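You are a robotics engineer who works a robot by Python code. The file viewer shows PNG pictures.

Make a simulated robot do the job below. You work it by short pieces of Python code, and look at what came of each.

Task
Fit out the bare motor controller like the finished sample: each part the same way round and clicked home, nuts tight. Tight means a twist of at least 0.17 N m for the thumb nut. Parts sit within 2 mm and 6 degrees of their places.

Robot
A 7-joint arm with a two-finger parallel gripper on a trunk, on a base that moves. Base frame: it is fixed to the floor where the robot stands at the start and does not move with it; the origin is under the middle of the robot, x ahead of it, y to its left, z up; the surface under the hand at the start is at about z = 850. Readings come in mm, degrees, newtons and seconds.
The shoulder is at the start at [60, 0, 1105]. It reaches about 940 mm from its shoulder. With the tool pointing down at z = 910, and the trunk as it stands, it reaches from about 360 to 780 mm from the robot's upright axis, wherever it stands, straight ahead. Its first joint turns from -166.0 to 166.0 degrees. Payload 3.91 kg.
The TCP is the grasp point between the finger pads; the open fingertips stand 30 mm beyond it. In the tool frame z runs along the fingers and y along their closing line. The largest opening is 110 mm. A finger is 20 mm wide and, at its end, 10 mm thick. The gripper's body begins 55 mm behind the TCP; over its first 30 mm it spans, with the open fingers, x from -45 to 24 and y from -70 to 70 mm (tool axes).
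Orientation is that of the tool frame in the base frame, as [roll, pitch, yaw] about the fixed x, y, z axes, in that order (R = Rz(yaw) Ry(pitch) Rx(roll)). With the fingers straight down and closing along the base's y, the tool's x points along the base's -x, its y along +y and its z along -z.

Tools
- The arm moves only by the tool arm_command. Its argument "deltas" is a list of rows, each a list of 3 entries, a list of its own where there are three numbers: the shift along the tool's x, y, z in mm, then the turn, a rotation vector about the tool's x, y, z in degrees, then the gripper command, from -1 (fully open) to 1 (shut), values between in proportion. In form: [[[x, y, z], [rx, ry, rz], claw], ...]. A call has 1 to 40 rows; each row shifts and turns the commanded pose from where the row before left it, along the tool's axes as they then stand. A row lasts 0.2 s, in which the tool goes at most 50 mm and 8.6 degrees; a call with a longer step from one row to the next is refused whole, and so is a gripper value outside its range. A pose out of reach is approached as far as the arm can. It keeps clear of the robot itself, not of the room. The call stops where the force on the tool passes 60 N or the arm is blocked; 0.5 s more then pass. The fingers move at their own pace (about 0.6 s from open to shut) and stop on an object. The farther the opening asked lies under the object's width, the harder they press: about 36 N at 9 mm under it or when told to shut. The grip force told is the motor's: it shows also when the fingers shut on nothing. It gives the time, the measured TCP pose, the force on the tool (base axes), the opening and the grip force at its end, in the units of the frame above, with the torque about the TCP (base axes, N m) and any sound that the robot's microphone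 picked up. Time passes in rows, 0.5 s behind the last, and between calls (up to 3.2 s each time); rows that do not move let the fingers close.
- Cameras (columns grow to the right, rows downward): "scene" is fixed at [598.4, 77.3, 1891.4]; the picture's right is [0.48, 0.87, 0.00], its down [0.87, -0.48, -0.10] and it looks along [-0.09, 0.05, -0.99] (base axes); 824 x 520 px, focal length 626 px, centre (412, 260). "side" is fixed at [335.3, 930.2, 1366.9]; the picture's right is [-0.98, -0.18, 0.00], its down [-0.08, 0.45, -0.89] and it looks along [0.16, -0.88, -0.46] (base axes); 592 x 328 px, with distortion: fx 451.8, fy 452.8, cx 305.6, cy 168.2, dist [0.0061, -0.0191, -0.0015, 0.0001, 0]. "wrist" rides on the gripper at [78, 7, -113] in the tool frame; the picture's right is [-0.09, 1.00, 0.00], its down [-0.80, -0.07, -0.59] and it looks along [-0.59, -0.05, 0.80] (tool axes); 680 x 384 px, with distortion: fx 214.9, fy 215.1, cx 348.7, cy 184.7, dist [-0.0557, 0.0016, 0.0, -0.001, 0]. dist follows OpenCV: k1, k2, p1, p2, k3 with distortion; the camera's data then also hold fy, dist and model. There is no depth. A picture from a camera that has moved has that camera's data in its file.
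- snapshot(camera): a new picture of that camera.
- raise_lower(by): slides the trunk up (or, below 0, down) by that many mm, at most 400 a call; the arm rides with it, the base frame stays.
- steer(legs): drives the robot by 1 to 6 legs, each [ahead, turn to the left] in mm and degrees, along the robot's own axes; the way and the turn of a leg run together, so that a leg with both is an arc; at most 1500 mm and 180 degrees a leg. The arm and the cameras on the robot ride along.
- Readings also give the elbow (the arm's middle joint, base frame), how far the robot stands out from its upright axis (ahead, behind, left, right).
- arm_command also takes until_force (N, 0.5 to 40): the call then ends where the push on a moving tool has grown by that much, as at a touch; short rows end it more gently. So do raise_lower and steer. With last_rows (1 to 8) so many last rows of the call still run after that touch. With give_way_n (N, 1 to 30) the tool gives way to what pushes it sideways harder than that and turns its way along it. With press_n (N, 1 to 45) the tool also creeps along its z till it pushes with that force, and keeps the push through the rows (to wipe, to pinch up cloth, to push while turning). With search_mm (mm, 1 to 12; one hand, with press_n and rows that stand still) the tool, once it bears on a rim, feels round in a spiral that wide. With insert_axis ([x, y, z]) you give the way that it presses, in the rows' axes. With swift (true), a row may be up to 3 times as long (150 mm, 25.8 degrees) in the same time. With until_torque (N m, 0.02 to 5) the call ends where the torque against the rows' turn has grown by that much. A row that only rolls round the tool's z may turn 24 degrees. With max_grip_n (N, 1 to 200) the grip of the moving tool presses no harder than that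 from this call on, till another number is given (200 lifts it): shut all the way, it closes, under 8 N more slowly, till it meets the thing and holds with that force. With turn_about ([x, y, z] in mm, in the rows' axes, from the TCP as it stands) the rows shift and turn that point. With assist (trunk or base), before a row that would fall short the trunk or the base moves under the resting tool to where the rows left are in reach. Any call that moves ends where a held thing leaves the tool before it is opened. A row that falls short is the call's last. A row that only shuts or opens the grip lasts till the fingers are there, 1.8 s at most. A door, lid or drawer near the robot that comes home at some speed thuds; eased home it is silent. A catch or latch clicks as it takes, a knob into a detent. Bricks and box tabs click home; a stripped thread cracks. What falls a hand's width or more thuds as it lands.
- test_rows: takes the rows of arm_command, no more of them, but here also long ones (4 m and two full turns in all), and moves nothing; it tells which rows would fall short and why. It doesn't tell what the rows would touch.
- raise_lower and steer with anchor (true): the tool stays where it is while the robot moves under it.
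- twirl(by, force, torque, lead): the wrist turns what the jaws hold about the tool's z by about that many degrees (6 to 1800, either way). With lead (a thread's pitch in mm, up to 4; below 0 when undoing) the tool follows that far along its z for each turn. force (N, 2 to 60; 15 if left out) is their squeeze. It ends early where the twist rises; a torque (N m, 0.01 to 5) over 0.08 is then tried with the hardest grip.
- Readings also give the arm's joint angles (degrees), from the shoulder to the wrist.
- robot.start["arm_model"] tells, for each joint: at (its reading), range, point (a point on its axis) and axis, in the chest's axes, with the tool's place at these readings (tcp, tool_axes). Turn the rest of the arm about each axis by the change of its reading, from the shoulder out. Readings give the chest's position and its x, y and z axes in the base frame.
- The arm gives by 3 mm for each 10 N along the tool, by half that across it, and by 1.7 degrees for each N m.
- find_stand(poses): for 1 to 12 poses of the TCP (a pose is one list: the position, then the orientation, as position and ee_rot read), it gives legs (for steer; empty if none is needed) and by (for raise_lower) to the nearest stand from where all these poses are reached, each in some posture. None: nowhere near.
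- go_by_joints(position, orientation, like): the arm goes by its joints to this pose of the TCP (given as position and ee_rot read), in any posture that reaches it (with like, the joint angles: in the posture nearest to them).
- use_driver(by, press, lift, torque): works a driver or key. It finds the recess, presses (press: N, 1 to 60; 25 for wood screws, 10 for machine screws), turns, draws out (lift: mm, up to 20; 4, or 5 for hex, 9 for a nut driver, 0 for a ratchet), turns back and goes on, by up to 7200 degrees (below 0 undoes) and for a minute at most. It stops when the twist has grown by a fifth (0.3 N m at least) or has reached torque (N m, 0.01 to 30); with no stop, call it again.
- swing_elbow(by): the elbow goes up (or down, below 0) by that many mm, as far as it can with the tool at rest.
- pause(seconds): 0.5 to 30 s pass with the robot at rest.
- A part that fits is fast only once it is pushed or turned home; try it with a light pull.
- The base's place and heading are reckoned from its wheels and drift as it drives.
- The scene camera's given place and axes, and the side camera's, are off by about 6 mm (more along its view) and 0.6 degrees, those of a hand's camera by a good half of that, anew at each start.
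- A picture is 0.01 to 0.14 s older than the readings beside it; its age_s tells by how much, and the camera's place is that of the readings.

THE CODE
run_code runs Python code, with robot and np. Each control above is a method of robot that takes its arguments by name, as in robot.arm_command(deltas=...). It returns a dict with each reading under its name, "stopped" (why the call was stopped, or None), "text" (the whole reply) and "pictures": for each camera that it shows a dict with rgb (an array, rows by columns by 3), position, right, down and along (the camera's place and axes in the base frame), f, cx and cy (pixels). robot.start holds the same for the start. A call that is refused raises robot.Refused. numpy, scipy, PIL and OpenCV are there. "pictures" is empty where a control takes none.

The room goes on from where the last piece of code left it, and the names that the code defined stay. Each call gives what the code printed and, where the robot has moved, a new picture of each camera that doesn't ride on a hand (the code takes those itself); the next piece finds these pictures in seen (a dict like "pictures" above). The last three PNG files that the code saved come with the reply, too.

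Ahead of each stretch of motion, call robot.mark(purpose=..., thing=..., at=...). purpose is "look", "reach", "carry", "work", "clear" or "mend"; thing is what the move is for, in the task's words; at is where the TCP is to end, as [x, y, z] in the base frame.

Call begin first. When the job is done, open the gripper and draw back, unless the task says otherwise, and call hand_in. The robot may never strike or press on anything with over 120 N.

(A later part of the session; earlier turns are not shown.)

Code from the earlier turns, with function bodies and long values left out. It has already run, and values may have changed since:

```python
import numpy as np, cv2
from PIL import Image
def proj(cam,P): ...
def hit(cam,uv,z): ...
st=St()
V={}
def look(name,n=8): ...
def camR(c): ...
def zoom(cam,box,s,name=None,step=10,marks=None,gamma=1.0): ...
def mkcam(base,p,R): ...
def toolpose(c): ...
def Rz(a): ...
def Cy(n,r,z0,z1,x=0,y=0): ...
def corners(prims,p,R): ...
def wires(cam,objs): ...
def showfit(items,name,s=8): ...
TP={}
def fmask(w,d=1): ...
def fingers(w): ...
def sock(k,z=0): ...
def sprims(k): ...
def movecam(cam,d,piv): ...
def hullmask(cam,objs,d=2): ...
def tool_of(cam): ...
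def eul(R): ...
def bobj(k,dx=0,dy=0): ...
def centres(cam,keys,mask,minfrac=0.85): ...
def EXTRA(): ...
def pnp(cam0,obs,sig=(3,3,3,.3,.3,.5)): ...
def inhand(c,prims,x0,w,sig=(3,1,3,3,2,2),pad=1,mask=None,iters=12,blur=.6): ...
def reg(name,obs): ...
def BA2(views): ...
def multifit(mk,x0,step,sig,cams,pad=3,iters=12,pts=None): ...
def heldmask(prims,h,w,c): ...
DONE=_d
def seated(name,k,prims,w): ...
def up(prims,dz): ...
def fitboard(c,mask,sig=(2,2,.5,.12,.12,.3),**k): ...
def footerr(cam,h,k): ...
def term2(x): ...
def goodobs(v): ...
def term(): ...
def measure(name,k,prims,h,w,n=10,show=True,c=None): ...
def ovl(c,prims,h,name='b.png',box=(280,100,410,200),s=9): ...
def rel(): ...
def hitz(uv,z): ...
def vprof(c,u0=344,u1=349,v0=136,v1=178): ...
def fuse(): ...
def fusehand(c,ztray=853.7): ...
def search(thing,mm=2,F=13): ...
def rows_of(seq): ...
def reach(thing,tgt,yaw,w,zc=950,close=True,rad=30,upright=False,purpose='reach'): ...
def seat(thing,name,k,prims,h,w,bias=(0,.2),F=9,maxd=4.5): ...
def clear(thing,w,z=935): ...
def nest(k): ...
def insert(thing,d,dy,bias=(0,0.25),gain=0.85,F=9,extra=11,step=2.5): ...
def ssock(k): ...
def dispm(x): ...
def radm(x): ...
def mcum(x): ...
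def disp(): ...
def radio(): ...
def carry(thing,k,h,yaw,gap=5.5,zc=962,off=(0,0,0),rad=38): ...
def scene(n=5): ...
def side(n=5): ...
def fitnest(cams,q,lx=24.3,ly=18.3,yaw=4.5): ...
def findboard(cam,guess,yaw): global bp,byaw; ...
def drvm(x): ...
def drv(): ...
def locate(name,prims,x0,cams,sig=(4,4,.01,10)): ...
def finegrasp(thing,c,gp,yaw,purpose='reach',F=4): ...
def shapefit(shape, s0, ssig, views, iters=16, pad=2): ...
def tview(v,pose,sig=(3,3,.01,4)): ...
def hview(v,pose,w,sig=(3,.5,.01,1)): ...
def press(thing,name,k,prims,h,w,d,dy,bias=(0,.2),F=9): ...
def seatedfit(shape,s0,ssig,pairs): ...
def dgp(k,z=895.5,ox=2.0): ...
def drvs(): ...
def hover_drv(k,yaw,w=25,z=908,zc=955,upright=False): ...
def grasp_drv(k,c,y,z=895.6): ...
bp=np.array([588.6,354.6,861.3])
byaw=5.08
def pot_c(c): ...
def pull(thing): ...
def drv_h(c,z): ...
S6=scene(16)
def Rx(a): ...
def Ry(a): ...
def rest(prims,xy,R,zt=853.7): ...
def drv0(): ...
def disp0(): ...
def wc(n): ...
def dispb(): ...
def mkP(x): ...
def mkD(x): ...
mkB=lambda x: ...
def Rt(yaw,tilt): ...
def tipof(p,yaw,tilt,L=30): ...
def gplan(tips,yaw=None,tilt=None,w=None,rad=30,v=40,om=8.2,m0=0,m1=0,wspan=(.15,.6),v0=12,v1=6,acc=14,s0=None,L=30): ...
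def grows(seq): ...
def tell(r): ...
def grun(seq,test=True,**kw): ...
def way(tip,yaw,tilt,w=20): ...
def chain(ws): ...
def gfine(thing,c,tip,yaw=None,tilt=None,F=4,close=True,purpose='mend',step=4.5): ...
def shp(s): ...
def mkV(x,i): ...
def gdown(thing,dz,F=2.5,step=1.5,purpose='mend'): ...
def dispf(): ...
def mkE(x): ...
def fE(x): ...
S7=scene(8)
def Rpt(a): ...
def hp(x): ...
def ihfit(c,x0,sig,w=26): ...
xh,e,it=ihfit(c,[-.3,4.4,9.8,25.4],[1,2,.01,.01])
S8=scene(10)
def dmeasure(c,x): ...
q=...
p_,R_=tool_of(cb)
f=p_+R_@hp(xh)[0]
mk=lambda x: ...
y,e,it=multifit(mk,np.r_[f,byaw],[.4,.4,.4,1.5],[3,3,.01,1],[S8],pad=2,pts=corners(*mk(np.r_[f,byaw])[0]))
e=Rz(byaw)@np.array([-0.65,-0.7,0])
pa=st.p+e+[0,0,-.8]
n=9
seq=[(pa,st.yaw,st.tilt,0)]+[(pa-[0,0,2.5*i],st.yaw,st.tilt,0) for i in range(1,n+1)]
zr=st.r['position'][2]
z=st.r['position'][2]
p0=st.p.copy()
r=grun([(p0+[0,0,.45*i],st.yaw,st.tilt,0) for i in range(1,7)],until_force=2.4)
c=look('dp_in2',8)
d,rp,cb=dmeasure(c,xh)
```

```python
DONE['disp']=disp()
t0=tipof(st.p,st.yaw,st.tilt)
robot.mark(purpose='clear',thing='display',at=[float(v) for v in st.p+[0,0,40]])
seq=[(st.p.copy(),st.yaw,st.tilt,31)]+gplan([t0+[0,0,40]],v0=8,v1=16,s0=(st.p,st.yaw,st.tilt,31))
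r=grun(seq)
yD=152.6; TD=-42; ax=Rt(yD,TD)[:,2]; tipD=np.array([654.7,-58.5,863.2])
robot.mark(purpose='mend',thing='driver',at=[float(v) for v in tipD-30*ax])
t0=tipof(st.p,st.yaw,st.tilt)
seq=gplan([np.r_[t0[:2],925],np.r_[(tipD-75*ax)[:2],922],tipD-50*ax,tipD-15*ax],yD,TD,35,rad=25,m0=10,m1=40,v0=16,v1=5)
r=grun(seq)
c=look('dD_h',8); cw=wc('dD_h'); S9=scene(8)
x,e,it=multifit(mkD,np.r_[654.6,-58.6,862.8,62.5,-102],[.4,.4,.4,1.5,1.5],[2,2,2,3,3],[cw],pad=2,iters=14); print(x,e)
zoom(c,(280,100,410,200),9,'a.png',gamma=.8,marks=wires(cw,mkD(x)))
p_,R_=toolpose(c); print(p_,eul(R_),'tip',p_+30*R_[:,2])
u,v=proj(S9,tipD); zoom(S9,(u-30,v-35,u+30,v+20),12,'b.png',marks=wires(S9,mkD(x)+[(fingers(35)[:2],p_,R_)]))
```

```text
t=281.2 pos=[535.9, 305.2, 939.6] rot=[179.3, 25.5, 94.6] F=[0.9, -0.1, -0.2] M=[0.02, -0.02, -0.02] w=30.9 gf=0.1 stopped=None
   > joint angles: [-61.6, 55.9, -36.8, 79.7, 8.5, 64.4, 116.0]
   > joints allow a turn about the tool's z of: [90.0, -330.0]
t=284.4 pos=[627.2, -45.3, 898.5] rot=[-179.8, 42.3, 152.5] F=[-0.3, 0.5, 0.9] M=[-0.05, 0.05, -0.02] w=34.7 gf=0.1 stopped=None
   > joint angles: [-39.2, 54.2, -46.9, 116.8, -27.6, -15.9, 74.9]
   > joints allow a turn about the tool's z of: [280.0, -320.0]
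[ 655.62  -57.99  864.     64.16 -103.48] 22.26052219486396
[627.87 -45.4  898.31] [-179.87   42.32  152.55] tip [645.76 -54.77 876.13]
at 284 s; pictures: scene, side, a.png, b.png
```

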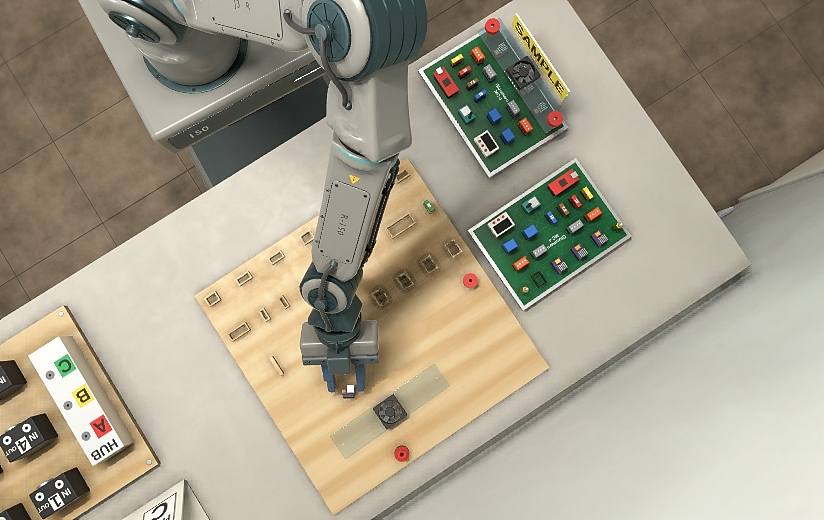

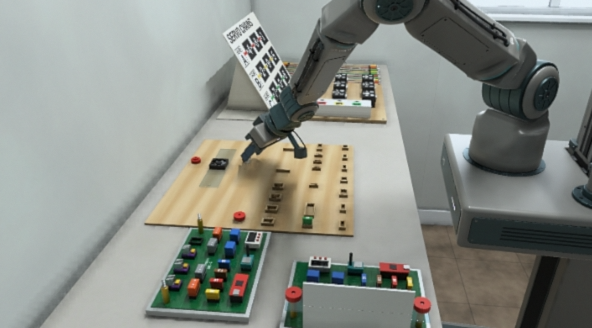

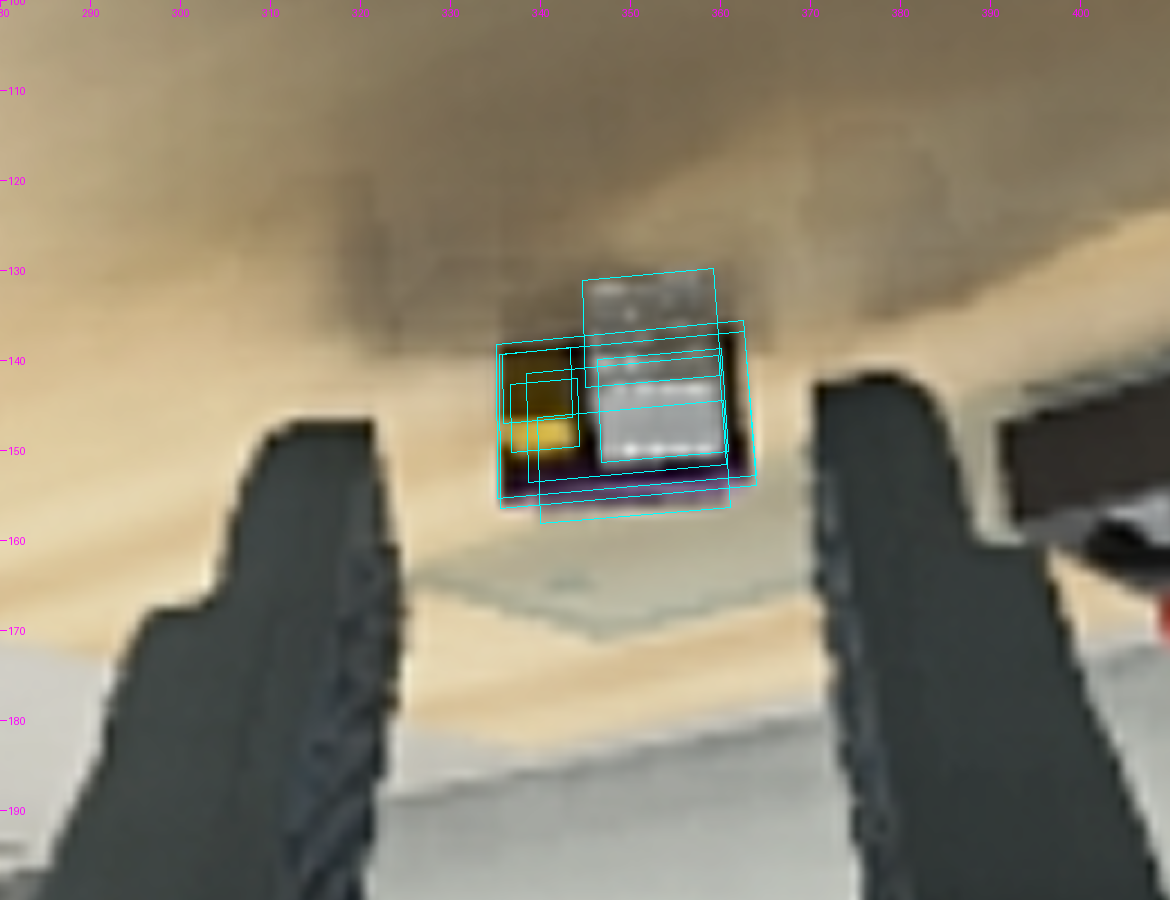

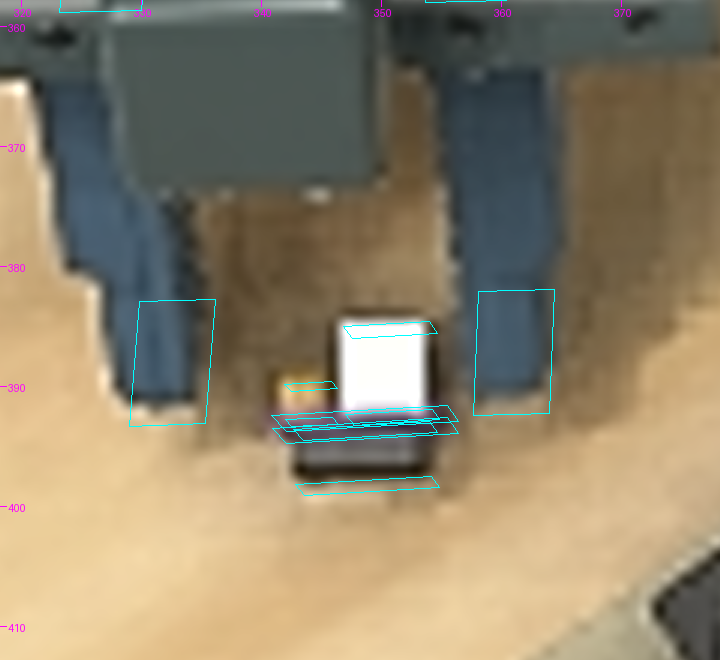

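```python
def gfine(thing,c,tip,yaw=None,tilt=None,F=4,close=True,purpose='mend',step=4.5,**kw):
    p_,R_=toolpose(c); dlt=np.array(tip)-(p_+30*R_[:,2]); t0=tipof(st.p,st.yaw,st.tilt); t1=t0+dlt
    yaw=st.yaw if yaw is None else yaw; tilt=st.tilt if tilt is None else tilt; ax=Rt(yaw,tilt)[:,2]
    robot.mark(purpose=purpose,thing=thing,at=[float(v) for v in np.array(tip)-30*ax])
    L=dlt@ax; mid=t1-ax*max(L-3,0); n=max(1,int(np.ceil((L-3)/step)))
    seq=[way(mid,yaw,tilt,st.w)]+[way(mid+(t1-mid)*(i+1)/n,yaw,tilt,st.w) for i in range(n)]
    if close: seq.append(way(t1,yaw,tilt,0))
    return grun(seq,until_force=F,**kw)
r=gfine('driver',c,[654.9,-57.6,863.9],yaw=yD+0.6,max_grip_n=15)
c=look('dD_g',8); cw=wc('dD_g'); S9=scene(8)
x,e,it=multifit(mkD,np.r_[655.6,-58,864,63.2,-103.5],[.4,.4,.4,1.5,1.5],[1,1,1.5,1,3],[cw],pad=2,iters=14); print(x,e); xD=x.copy()
zoom(c,(280,100,410,200),9,'a.png',gamma=.8,marks=wires(cw,mkD(x)))
p_,R_=toolpose(c); print(p_,eul(R_),'tip',p_+30*R_[:,2]); o=mkD(x)[0]; print('tip in part',o[2].T@(p_+30*R_[:,2]-o[1]))
u,v=proj(S9,tipD); zoom(S9,(u-30,v-35,u+30,v+20),12,'b.png',marks=wires(S9,[(fingers(22)[:2],p_,R_)]))
```

```text
t=286.5 pos=[635.1, -47.2, 884.9] rot=[-179.9, 42.3, 153.1] F=[0.2, 0.8, -0.3] M=[0.05, 0.0, 0.0] w=22.1 gf=13.4 stopped=None
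   > joint angles: [-37.7, 56.4, -45.8, 114.7, -27.2, -16.5, 74.8]
   > joints allow a turn about the tool's z of: [280.0, -320.0]
[ 655.23  -57.32  863.22   60.57 -105.03] 13.090975790915433
[635.67 -46.84 884.55] [-179.87   42.3   153.15] tip [653.65 -56.02 862.36]
tip in part [ 0.35  0.31 10.16]
at 287 s; pictures: scene, side, a.png, b.png
```

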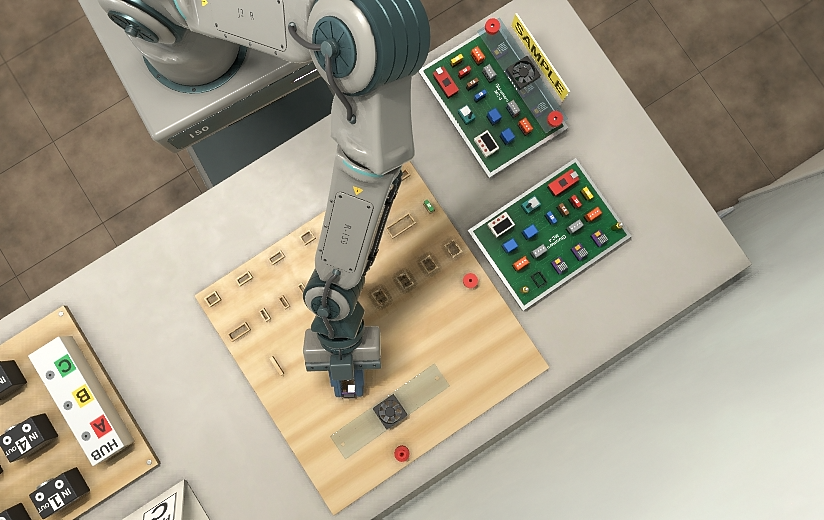

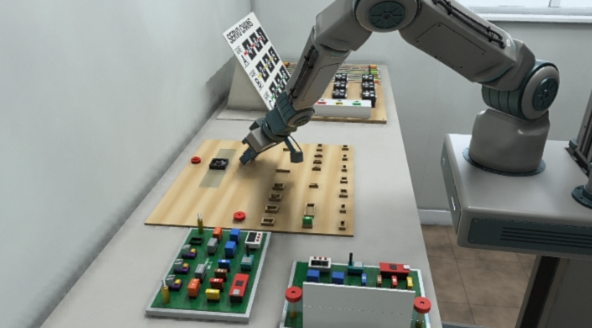

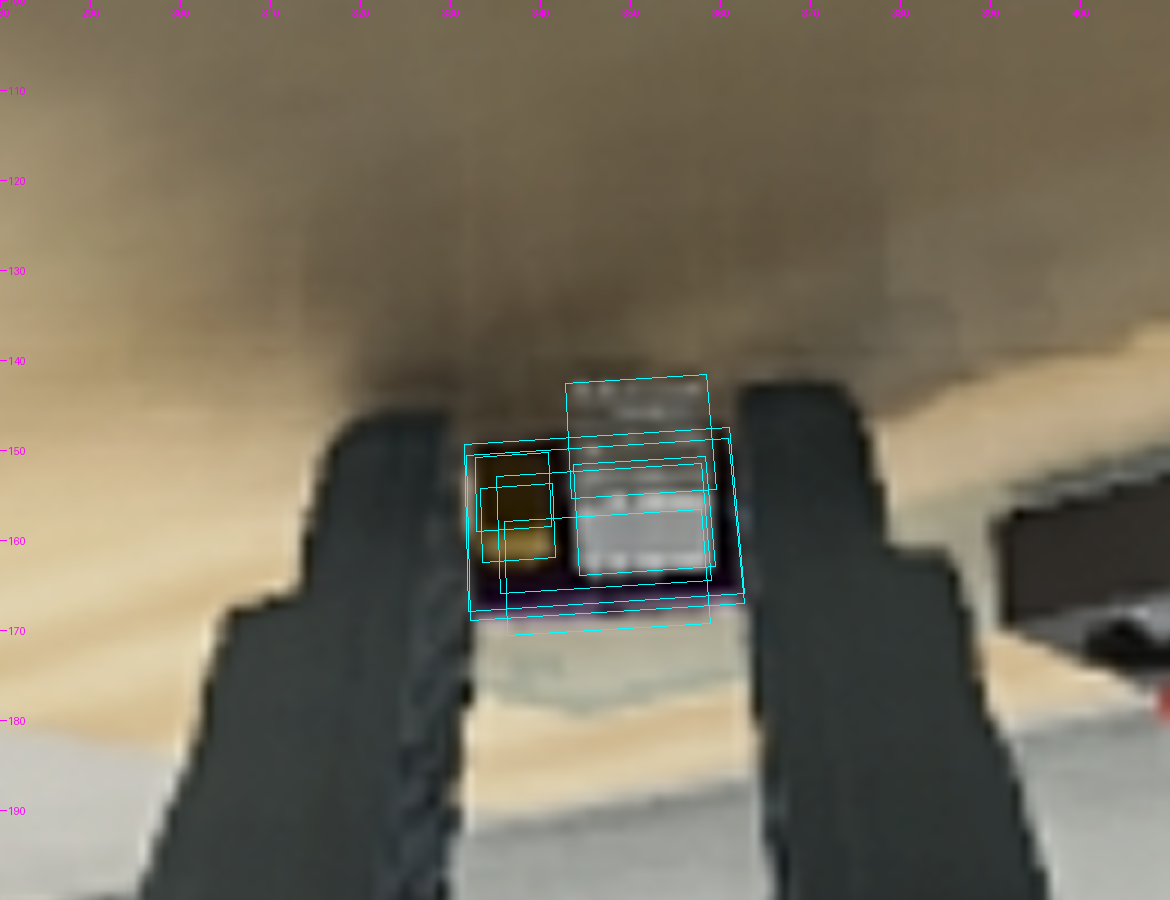

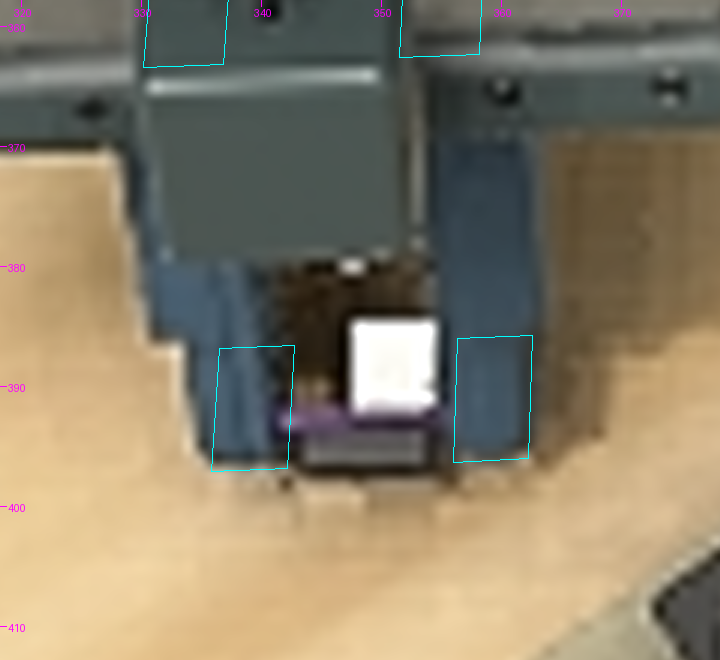

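```python
yE=100; TE=50; tipE=np.array([630,115,864.5]); t0=tipof(st.p,st.yaw,st.tilt)
robot.mark(purpose='mend',thing='driver',at=[float(v) for v in tipE-30*Rt(yE,TE)[:,2]])
seq=gplan([np.r_[t0[:2],898],np.r_[tipE[:2],898],tipE+[0,0,6]],yE,TE,rad=22,m0=12,m1=12,v0=7,v1=4)
r=grun(seq)
c=look('dD_e0',6); zoom(c,(280,100,410,200),9,'a.png',gamma=.8)
p_,R_=toolpose(c); print('tip',p_+30*R_[:,2])
```

```text
t=290.2 pos=[632.7, 93.4, 891.7] rot=[179.5, -50.1, 100.5] F=[-0.2, -0.2, -0.2] M=[-0.03, 0.0, -0.02] w=22.0 gf=12.8 stopped=None
   > joint angles: [24.4, 64.0, 30.4, 79.8, 24.3, 58.1, 57.5]
   > joints allow a turn about the tool's z of: [130.0, -280.0]
tip [629.33 116.55 872.27]
at 290 s; pictures: scene, side, a.png
```

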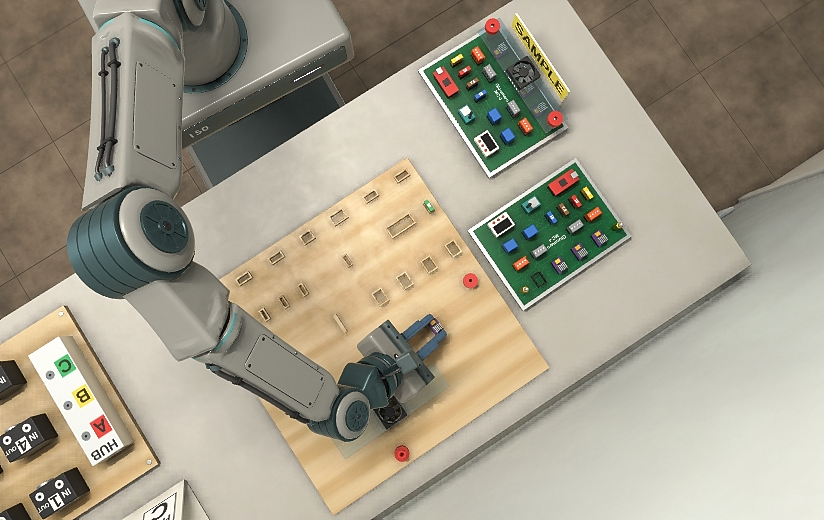

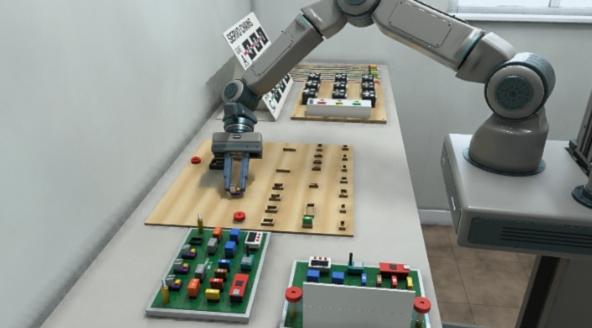

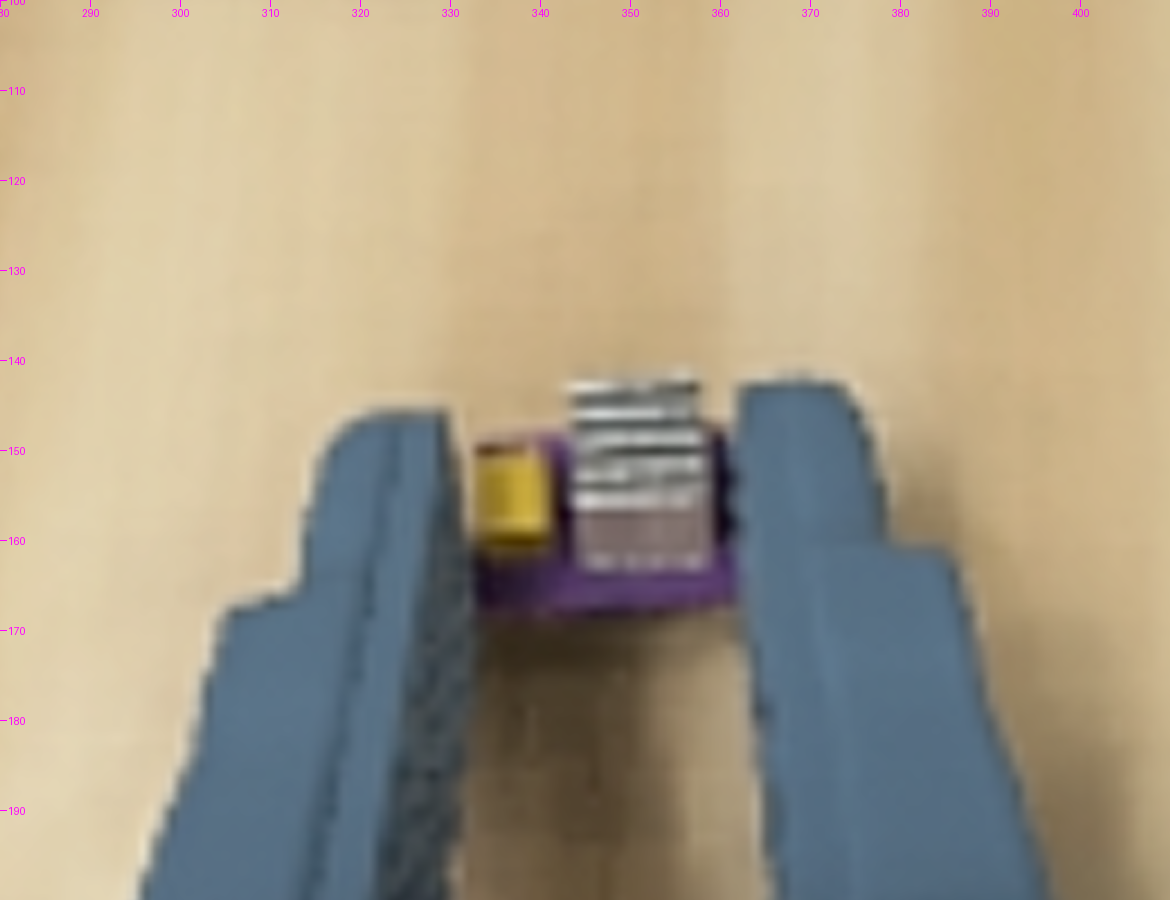

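```python
r=gdown('driver',11,F=2.0)
c=look('dD_e1',6); zoom(c,(280,100,410,200),9,'a.png',gamma=.8)
p_,R_=toolpose(c); print('tip',p_+30*R_[:,2])
```

```text
t=292.0 pos=[632.8, 91.7, 885.6] rot=[179.5, -50.1, 100.5] F=[0.1, -0.2, 1.4] M=[0.05, -0.03, -0.01] w=22.0 gf=12.6 stopped=stopped in row 7: the force on the tool changed by as much as was asked; the commanded pose now lies on the row's line, as far along as the tool got
   > joint angles: [24.3, 64.7, 30.2, 79.4, 24.2, 58.0, 57.1]
   > joints allow a turn about the tool's z of: [130.0, -280.0]
   > stopped in row 7: the force on the tool changed by as much as was asked; the commanded pose now lies on the row's line, as far along as the tool got
sank 6.100000000000023
tip [629.9  114.86 866.62]
at 292 s; pictures: scene, side, a.png
```

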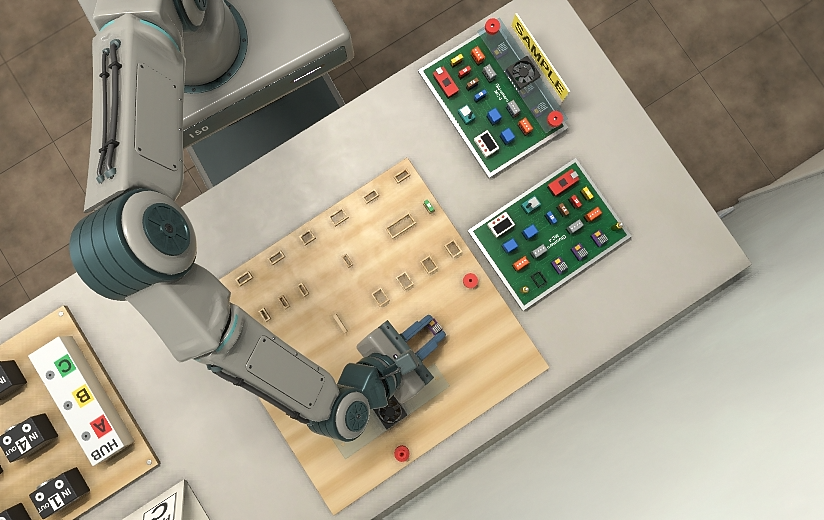

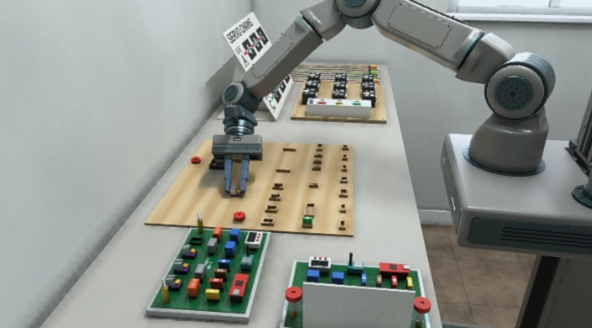

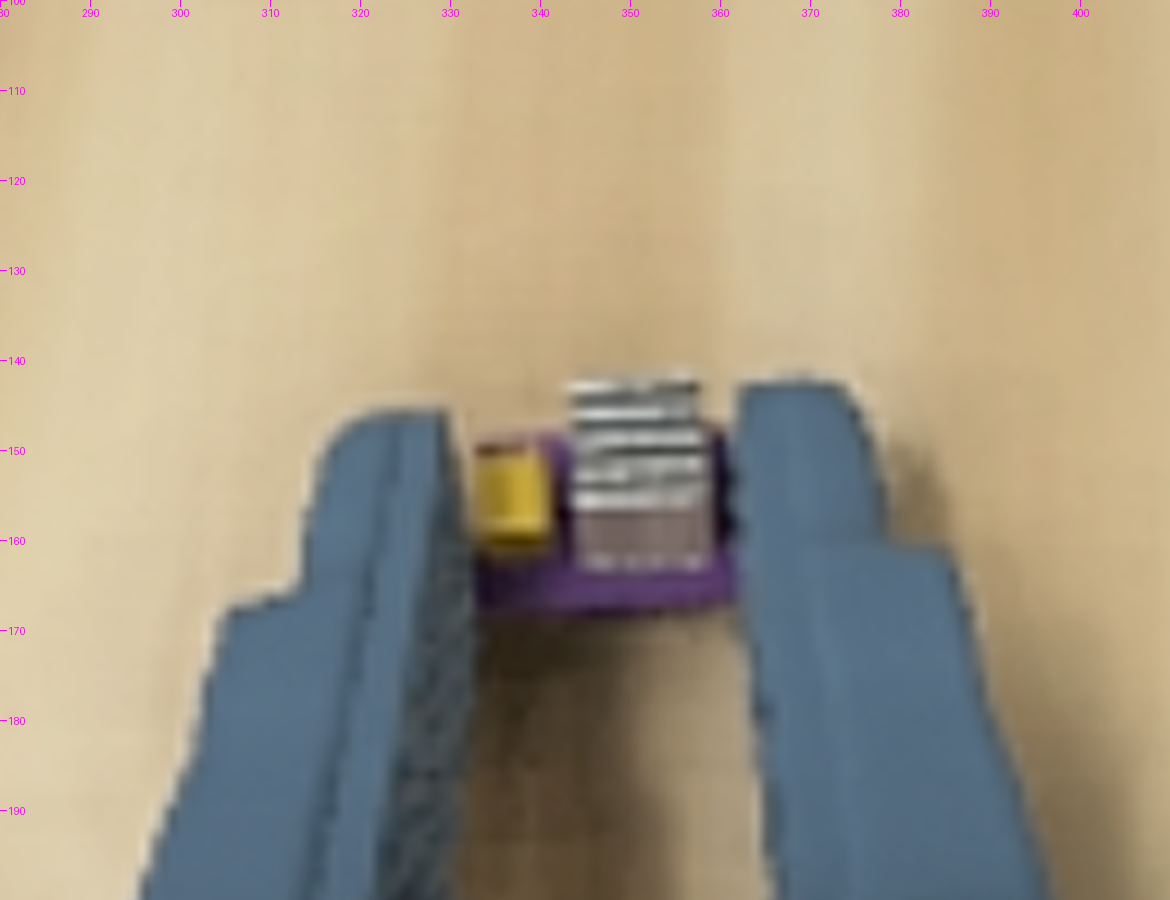

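```python
TP['dD']=np.array([630.3,112.6,853.5,10.5]); g=dgp('dD',909)
robot.mark(purpose='mend',thing='driver',at=[float(v) for v in g])
t0=tipof(st.p,st.yaw,st.tilt)
seq=[(st.p.copy(),st.yaw,st.tilt,36)]*2+[way(t0+[0,0,dz],st.yaw,st.tilt,36) for dz in (7,19)]
n=13
for i in range(1,n+1):
    k=i/n; seq.append(way(np.r_[t0[:2]+(g[:2]-t0[:2])*k,t0[2]+19+9*np.sin(np.pi*min(k*.9+.1,1))**.5*(1 if k<.95 else 0)+(882-t0[2]-19)*k],yE+90.5*k,TE*(1-k),36 if k<.6 else 26))
seq.append(way(g-[0,0,30],yE+90.5,0,26))
r=grun(seq,max_grip_n=200)
c=look('dD_h2',8); cw=wc('dD_h2')
y,it=locate('dD',drv(),TP['dD'],[cw],sig=(4,4,.7,10))
zoom(c,(280,100,410,200),9,'a.png',gamma=.7,marks=wires(cw,[(drv(),y[:3],Rz(y[3]))])); print(toolpose(c)[0],eul(toolpose(c)[1]))
```

```text
t=296.3 pos=[630.5, 113.3, 911.4] rot=[-179.9, 0.3, -169.6] F=[0.9, -0.7, 0.5] M=[0.02, -0.03, -0.02] w=26.1 gf=0.0 stopped=None
   > joint angles: [5.0, 50.1, 24.5, 87.2, -25.5, 48.1, 18.7]
   > joints allow a turn about the tool's z of: [210.0, -210.0]
dD [629.55 111.75 853.51   9.53] 14.6
[631.04 113.45 910.99] [-179.84    0.26 -169.58]
at 296 s; pictures: scene, side, a.png
```

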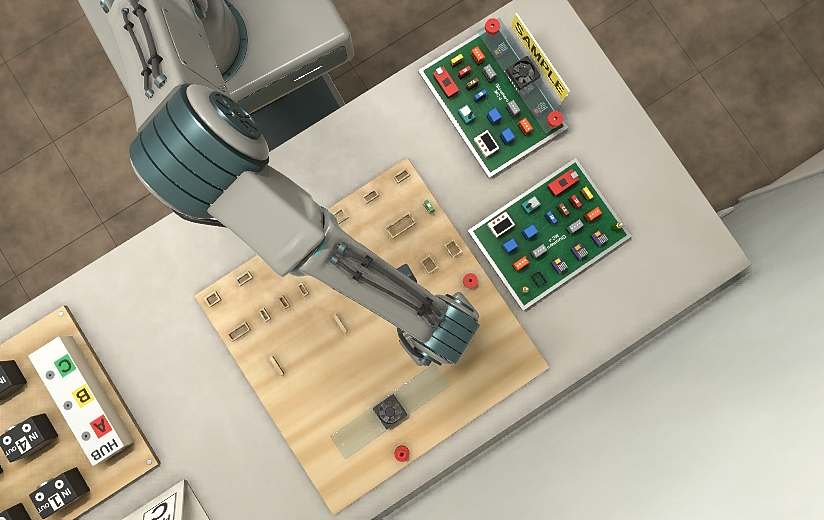

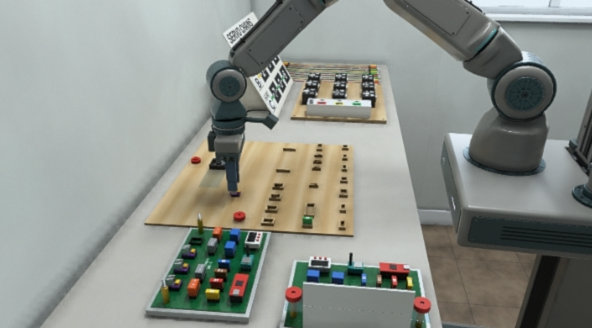

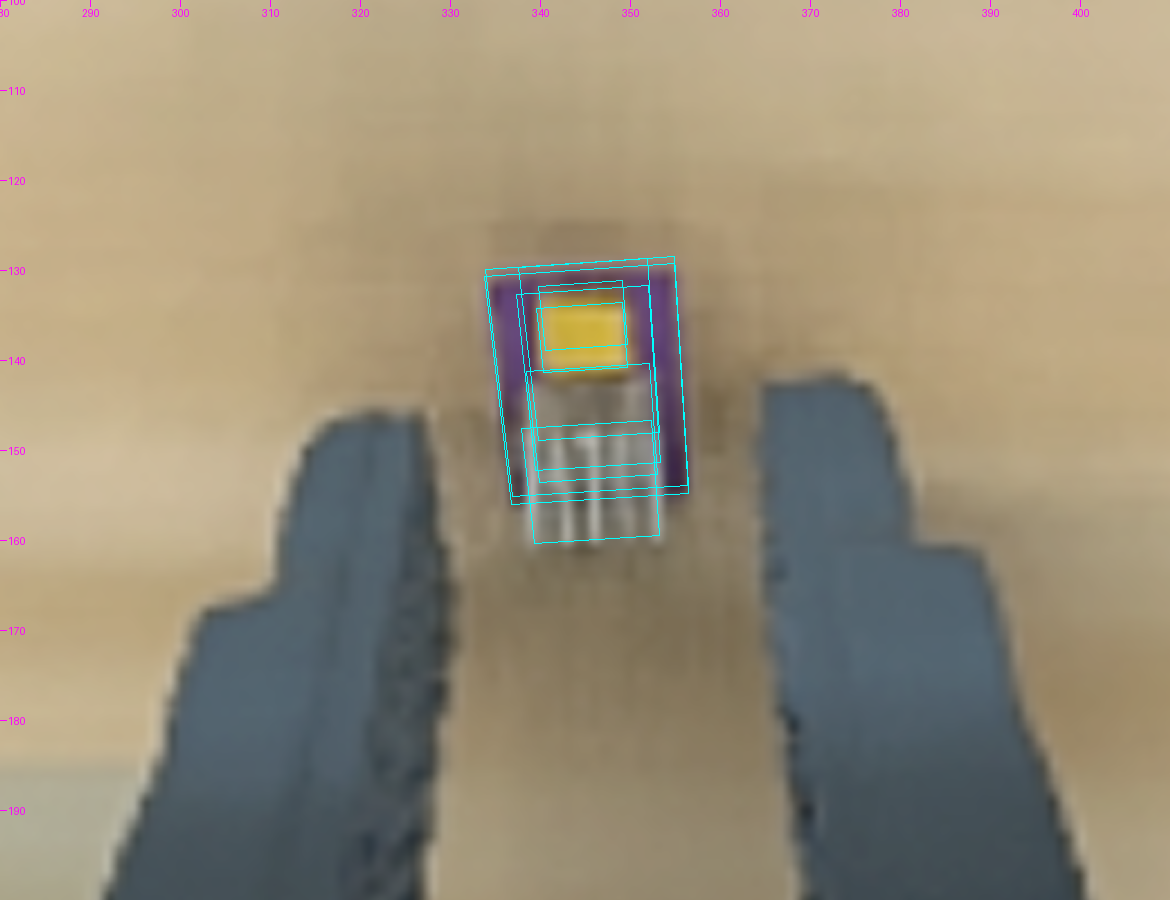

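```python
h=grasp_drv('dD',c,y,z=895.6)
assert 9.5<st.r['gripper_width']<11.6
hz=h[2]; h=np.array([1.8,-.35,hz,0,0,0])
carry('driver','d1',h,byaw+180,gap=6,zc=965,rad=26)
c=look('dD_s',10); h=drv_h(c,hz); print(h)
d,dy=measure('dD_s','d1',drvs(),h,12,c=c)
```

```text
dD [629.7  111.74 853.25   9.15] 14.5
t=298.0 pos=[633.0, 112.3, 896.2] rot=[-179.9, 0.1, -170.7] F=[0.4, -0.1, -0.1] M=[-0.01, -0.04, -0.01] w=10.8 gf=36.2 stopped=None
   > joints allow a turn about the tool's z of: [210.0, -210.0]
43.76441794499078 [ 3.24 -0.46 43.9  -0.19  0.   -0.  ] 13.24828238948543
t=300.4 pos=[647.7, 301.1, 919.8] rot=[-180.0, 0.2, -175.0] F=[0.1, -0.1, -0.4] M=[-0.04, -0.04, 0.01] w=10.8 gf=35.9 stopped=None
   > joints allow a turn about the tool's z of: [170.0, -220.0]
[ 2.24 -0.52 43.9   0.    0.    0.  ]
board: n 13 rms px 0.36 max 0.93 tool [647.58 299.67 920.88] [ 179.98    0.29 -174.82] | readings [647.71 300.88 920.64] [ 179.99    0.27 -174.99] | cmd (array([647.47, 299.95, 918.1 ]), 185.08)
-> to socket [  0.1    0.46 -15.67] yaw -0.10
at 300 s; pictures: scene, side, a.png
```

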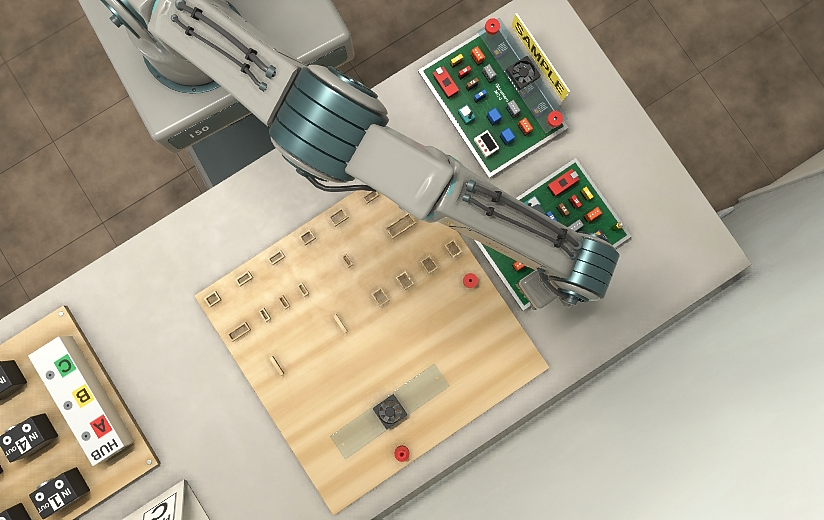

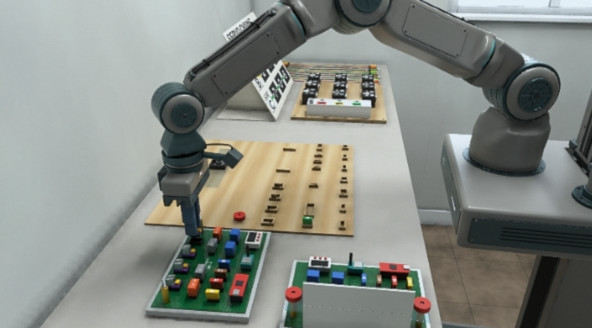

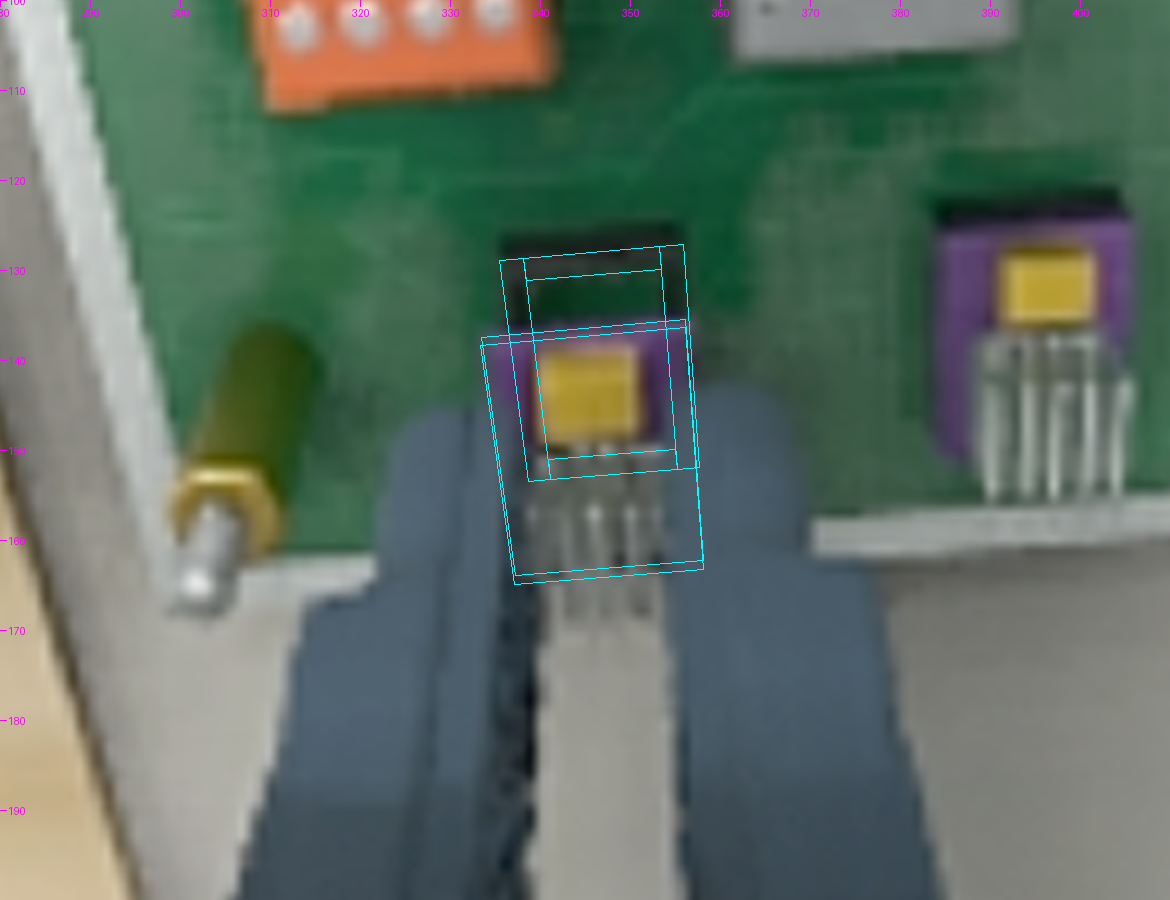

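```python
ok=press('driver','dD','d1',drvs(),h,12,d,dy,bias=(-0.1,0)); print(ok)
```

```text
t=303.4 pos=[647.7, 300.3, 904.7] rot=[-180.0, 0.3, -175.0] F=[0.1, -0.4, 4.2] M=[-0.01, 0.02, -0.01] w=10.8 gf=36.3 stopped=None
   > joints allow a turn about the tool's z of: [170.0, -220.0]
   > a touch in row 11; it went on from row 13
   > heard: snap
sank 15.1 of 15.7
t=305.4 pos=[647.6, 300.2, 904.7] rot=[-180.0, 0.2, -175.0] F=[-0.3, -0.3, -2.7] M=[-0.02, -0.06, 0.03] w=10.8 gf=36.0 stopped=stopped in row 6: the force on the tool changed by as much as was asked; the commanded pose now lies on the row's line, as far along as the tool got
   > joints allow a turn about the tool's z of: [170.0, -220.0]
   > stopped in row 6: the force on the tool changed by as much as was asked; the commanded pose now lies on the row's line, as far along as the tool got
pull: rose 0.0, now 2.7 N HOLDS
board: n 12 rms px 0.32 max 0.59 tool [648.11 299.88 904.3 ] [ 179.96    0.27 -174.76] | readings [647.71 299.4  904.29] [ 179.98    0.27 -174.98] | cmd (array([647.6 , 300.25, 904.7 ]), 185.08)
-> to socket [-0.42  0.23  0.91] yaw -0.16
True
at 305 s; pictures: scene, side, a.png
```

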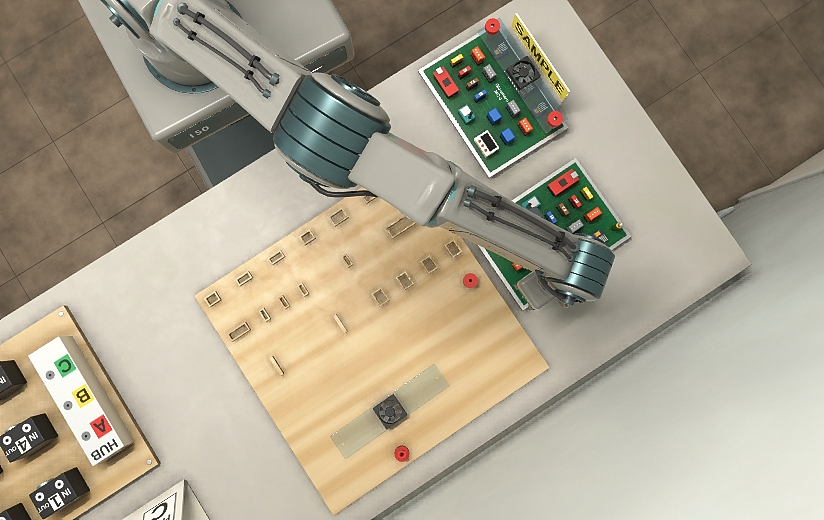

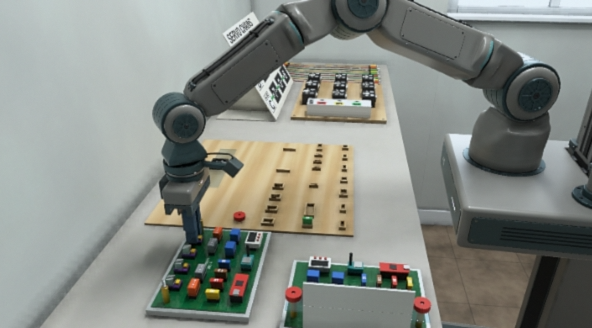

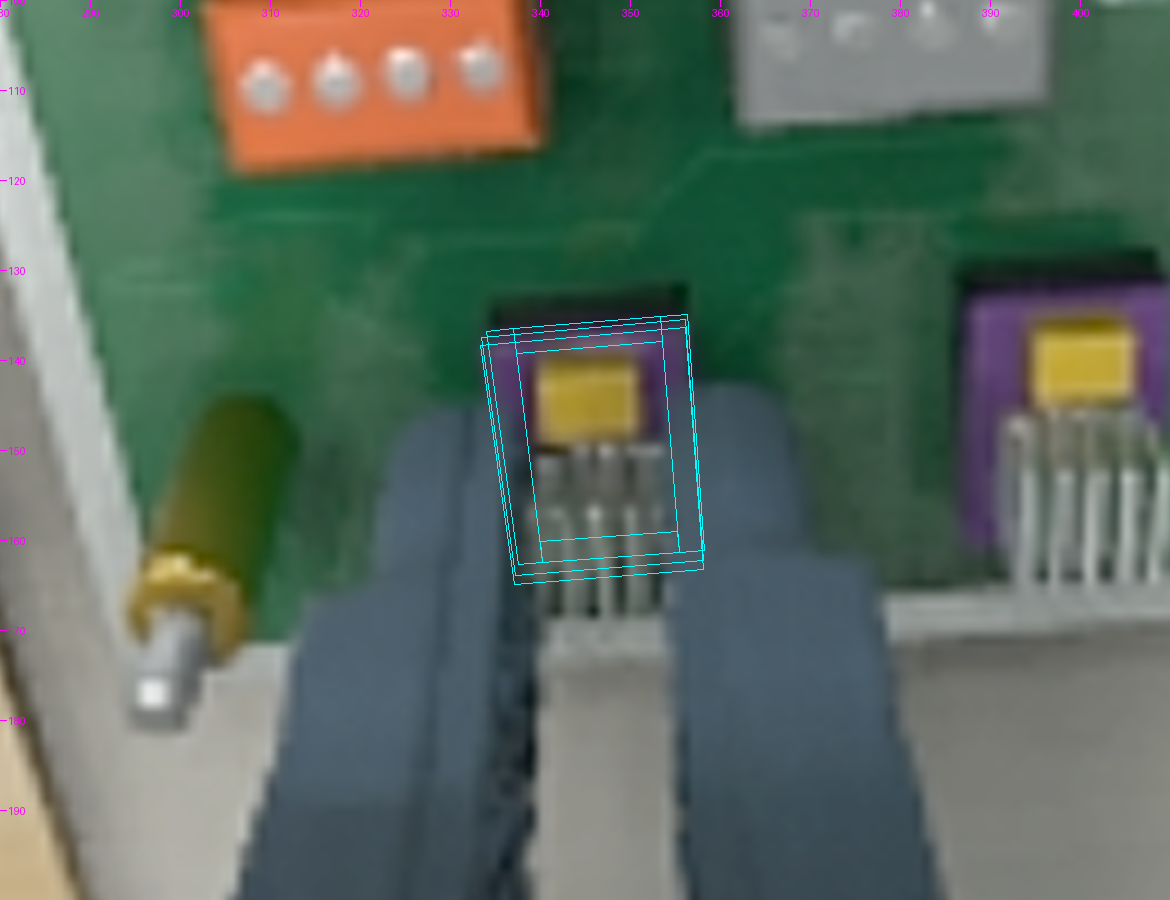

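```python
DONE['d1']=drvs()
def post(s,x,y): return [Cy('brass',s[0],0,s[1],x,y),Cy('stud',s[2],s[1],s[3],x,y)]
for names,y0 in ((('dD_s','dD_in','dp_s','dC_in'),-92),(('dA_s','dA_in','dB_in'),92)):
    cams=[]
    for n_ in names:
        cc=dict(V[n_]['cb']); cc['gw']=V[n_]['gw']+1.4; cams.append(cc)
    res=[]
    for cc,n_ in zip(cams,names):
        if n_.startswith('dA'): # these were registered to the earlier board pose
            R0=Rz(5.575229430167804); T=Rz(byaw)@R0.T; p=bp+T@(cc['position']-np.array([586.91,355.04,861.3])); cc.update(mkcam(cc,p,T@camR(cc)))
    mk=lambda x:[(post(x[2:],x[0],x[1]),bp,Rz(byaw))]
    x,e,it=multifit(mk,[52,y0,4.5,32,2.3,44],[.3,.3,.2,.4,.2,.4],[2,2,1,3,1,3],cams,pad=2,iters=16); print(x,e)
    if y0<0: PN=x; itN=it
    else: PF=x; itF=it
showfit(itN+itF,'a.png')
Image.fromarray(V['sample']['rgb']).resize((1360,768),Image.BICUBIC).save('b.png')
S10=scene(12); zoom(S10,(470,5,590,145),8,'c.png')
```

```text
[ 51.85 -91.6    4.65  30.55   1.83  44.05] 27.250417811029415
[51.35 91.87  4.99 30.44  1.01 43.98] 15.68503673067769
at 305 s; pictures: a.png, b.png, c.png
```

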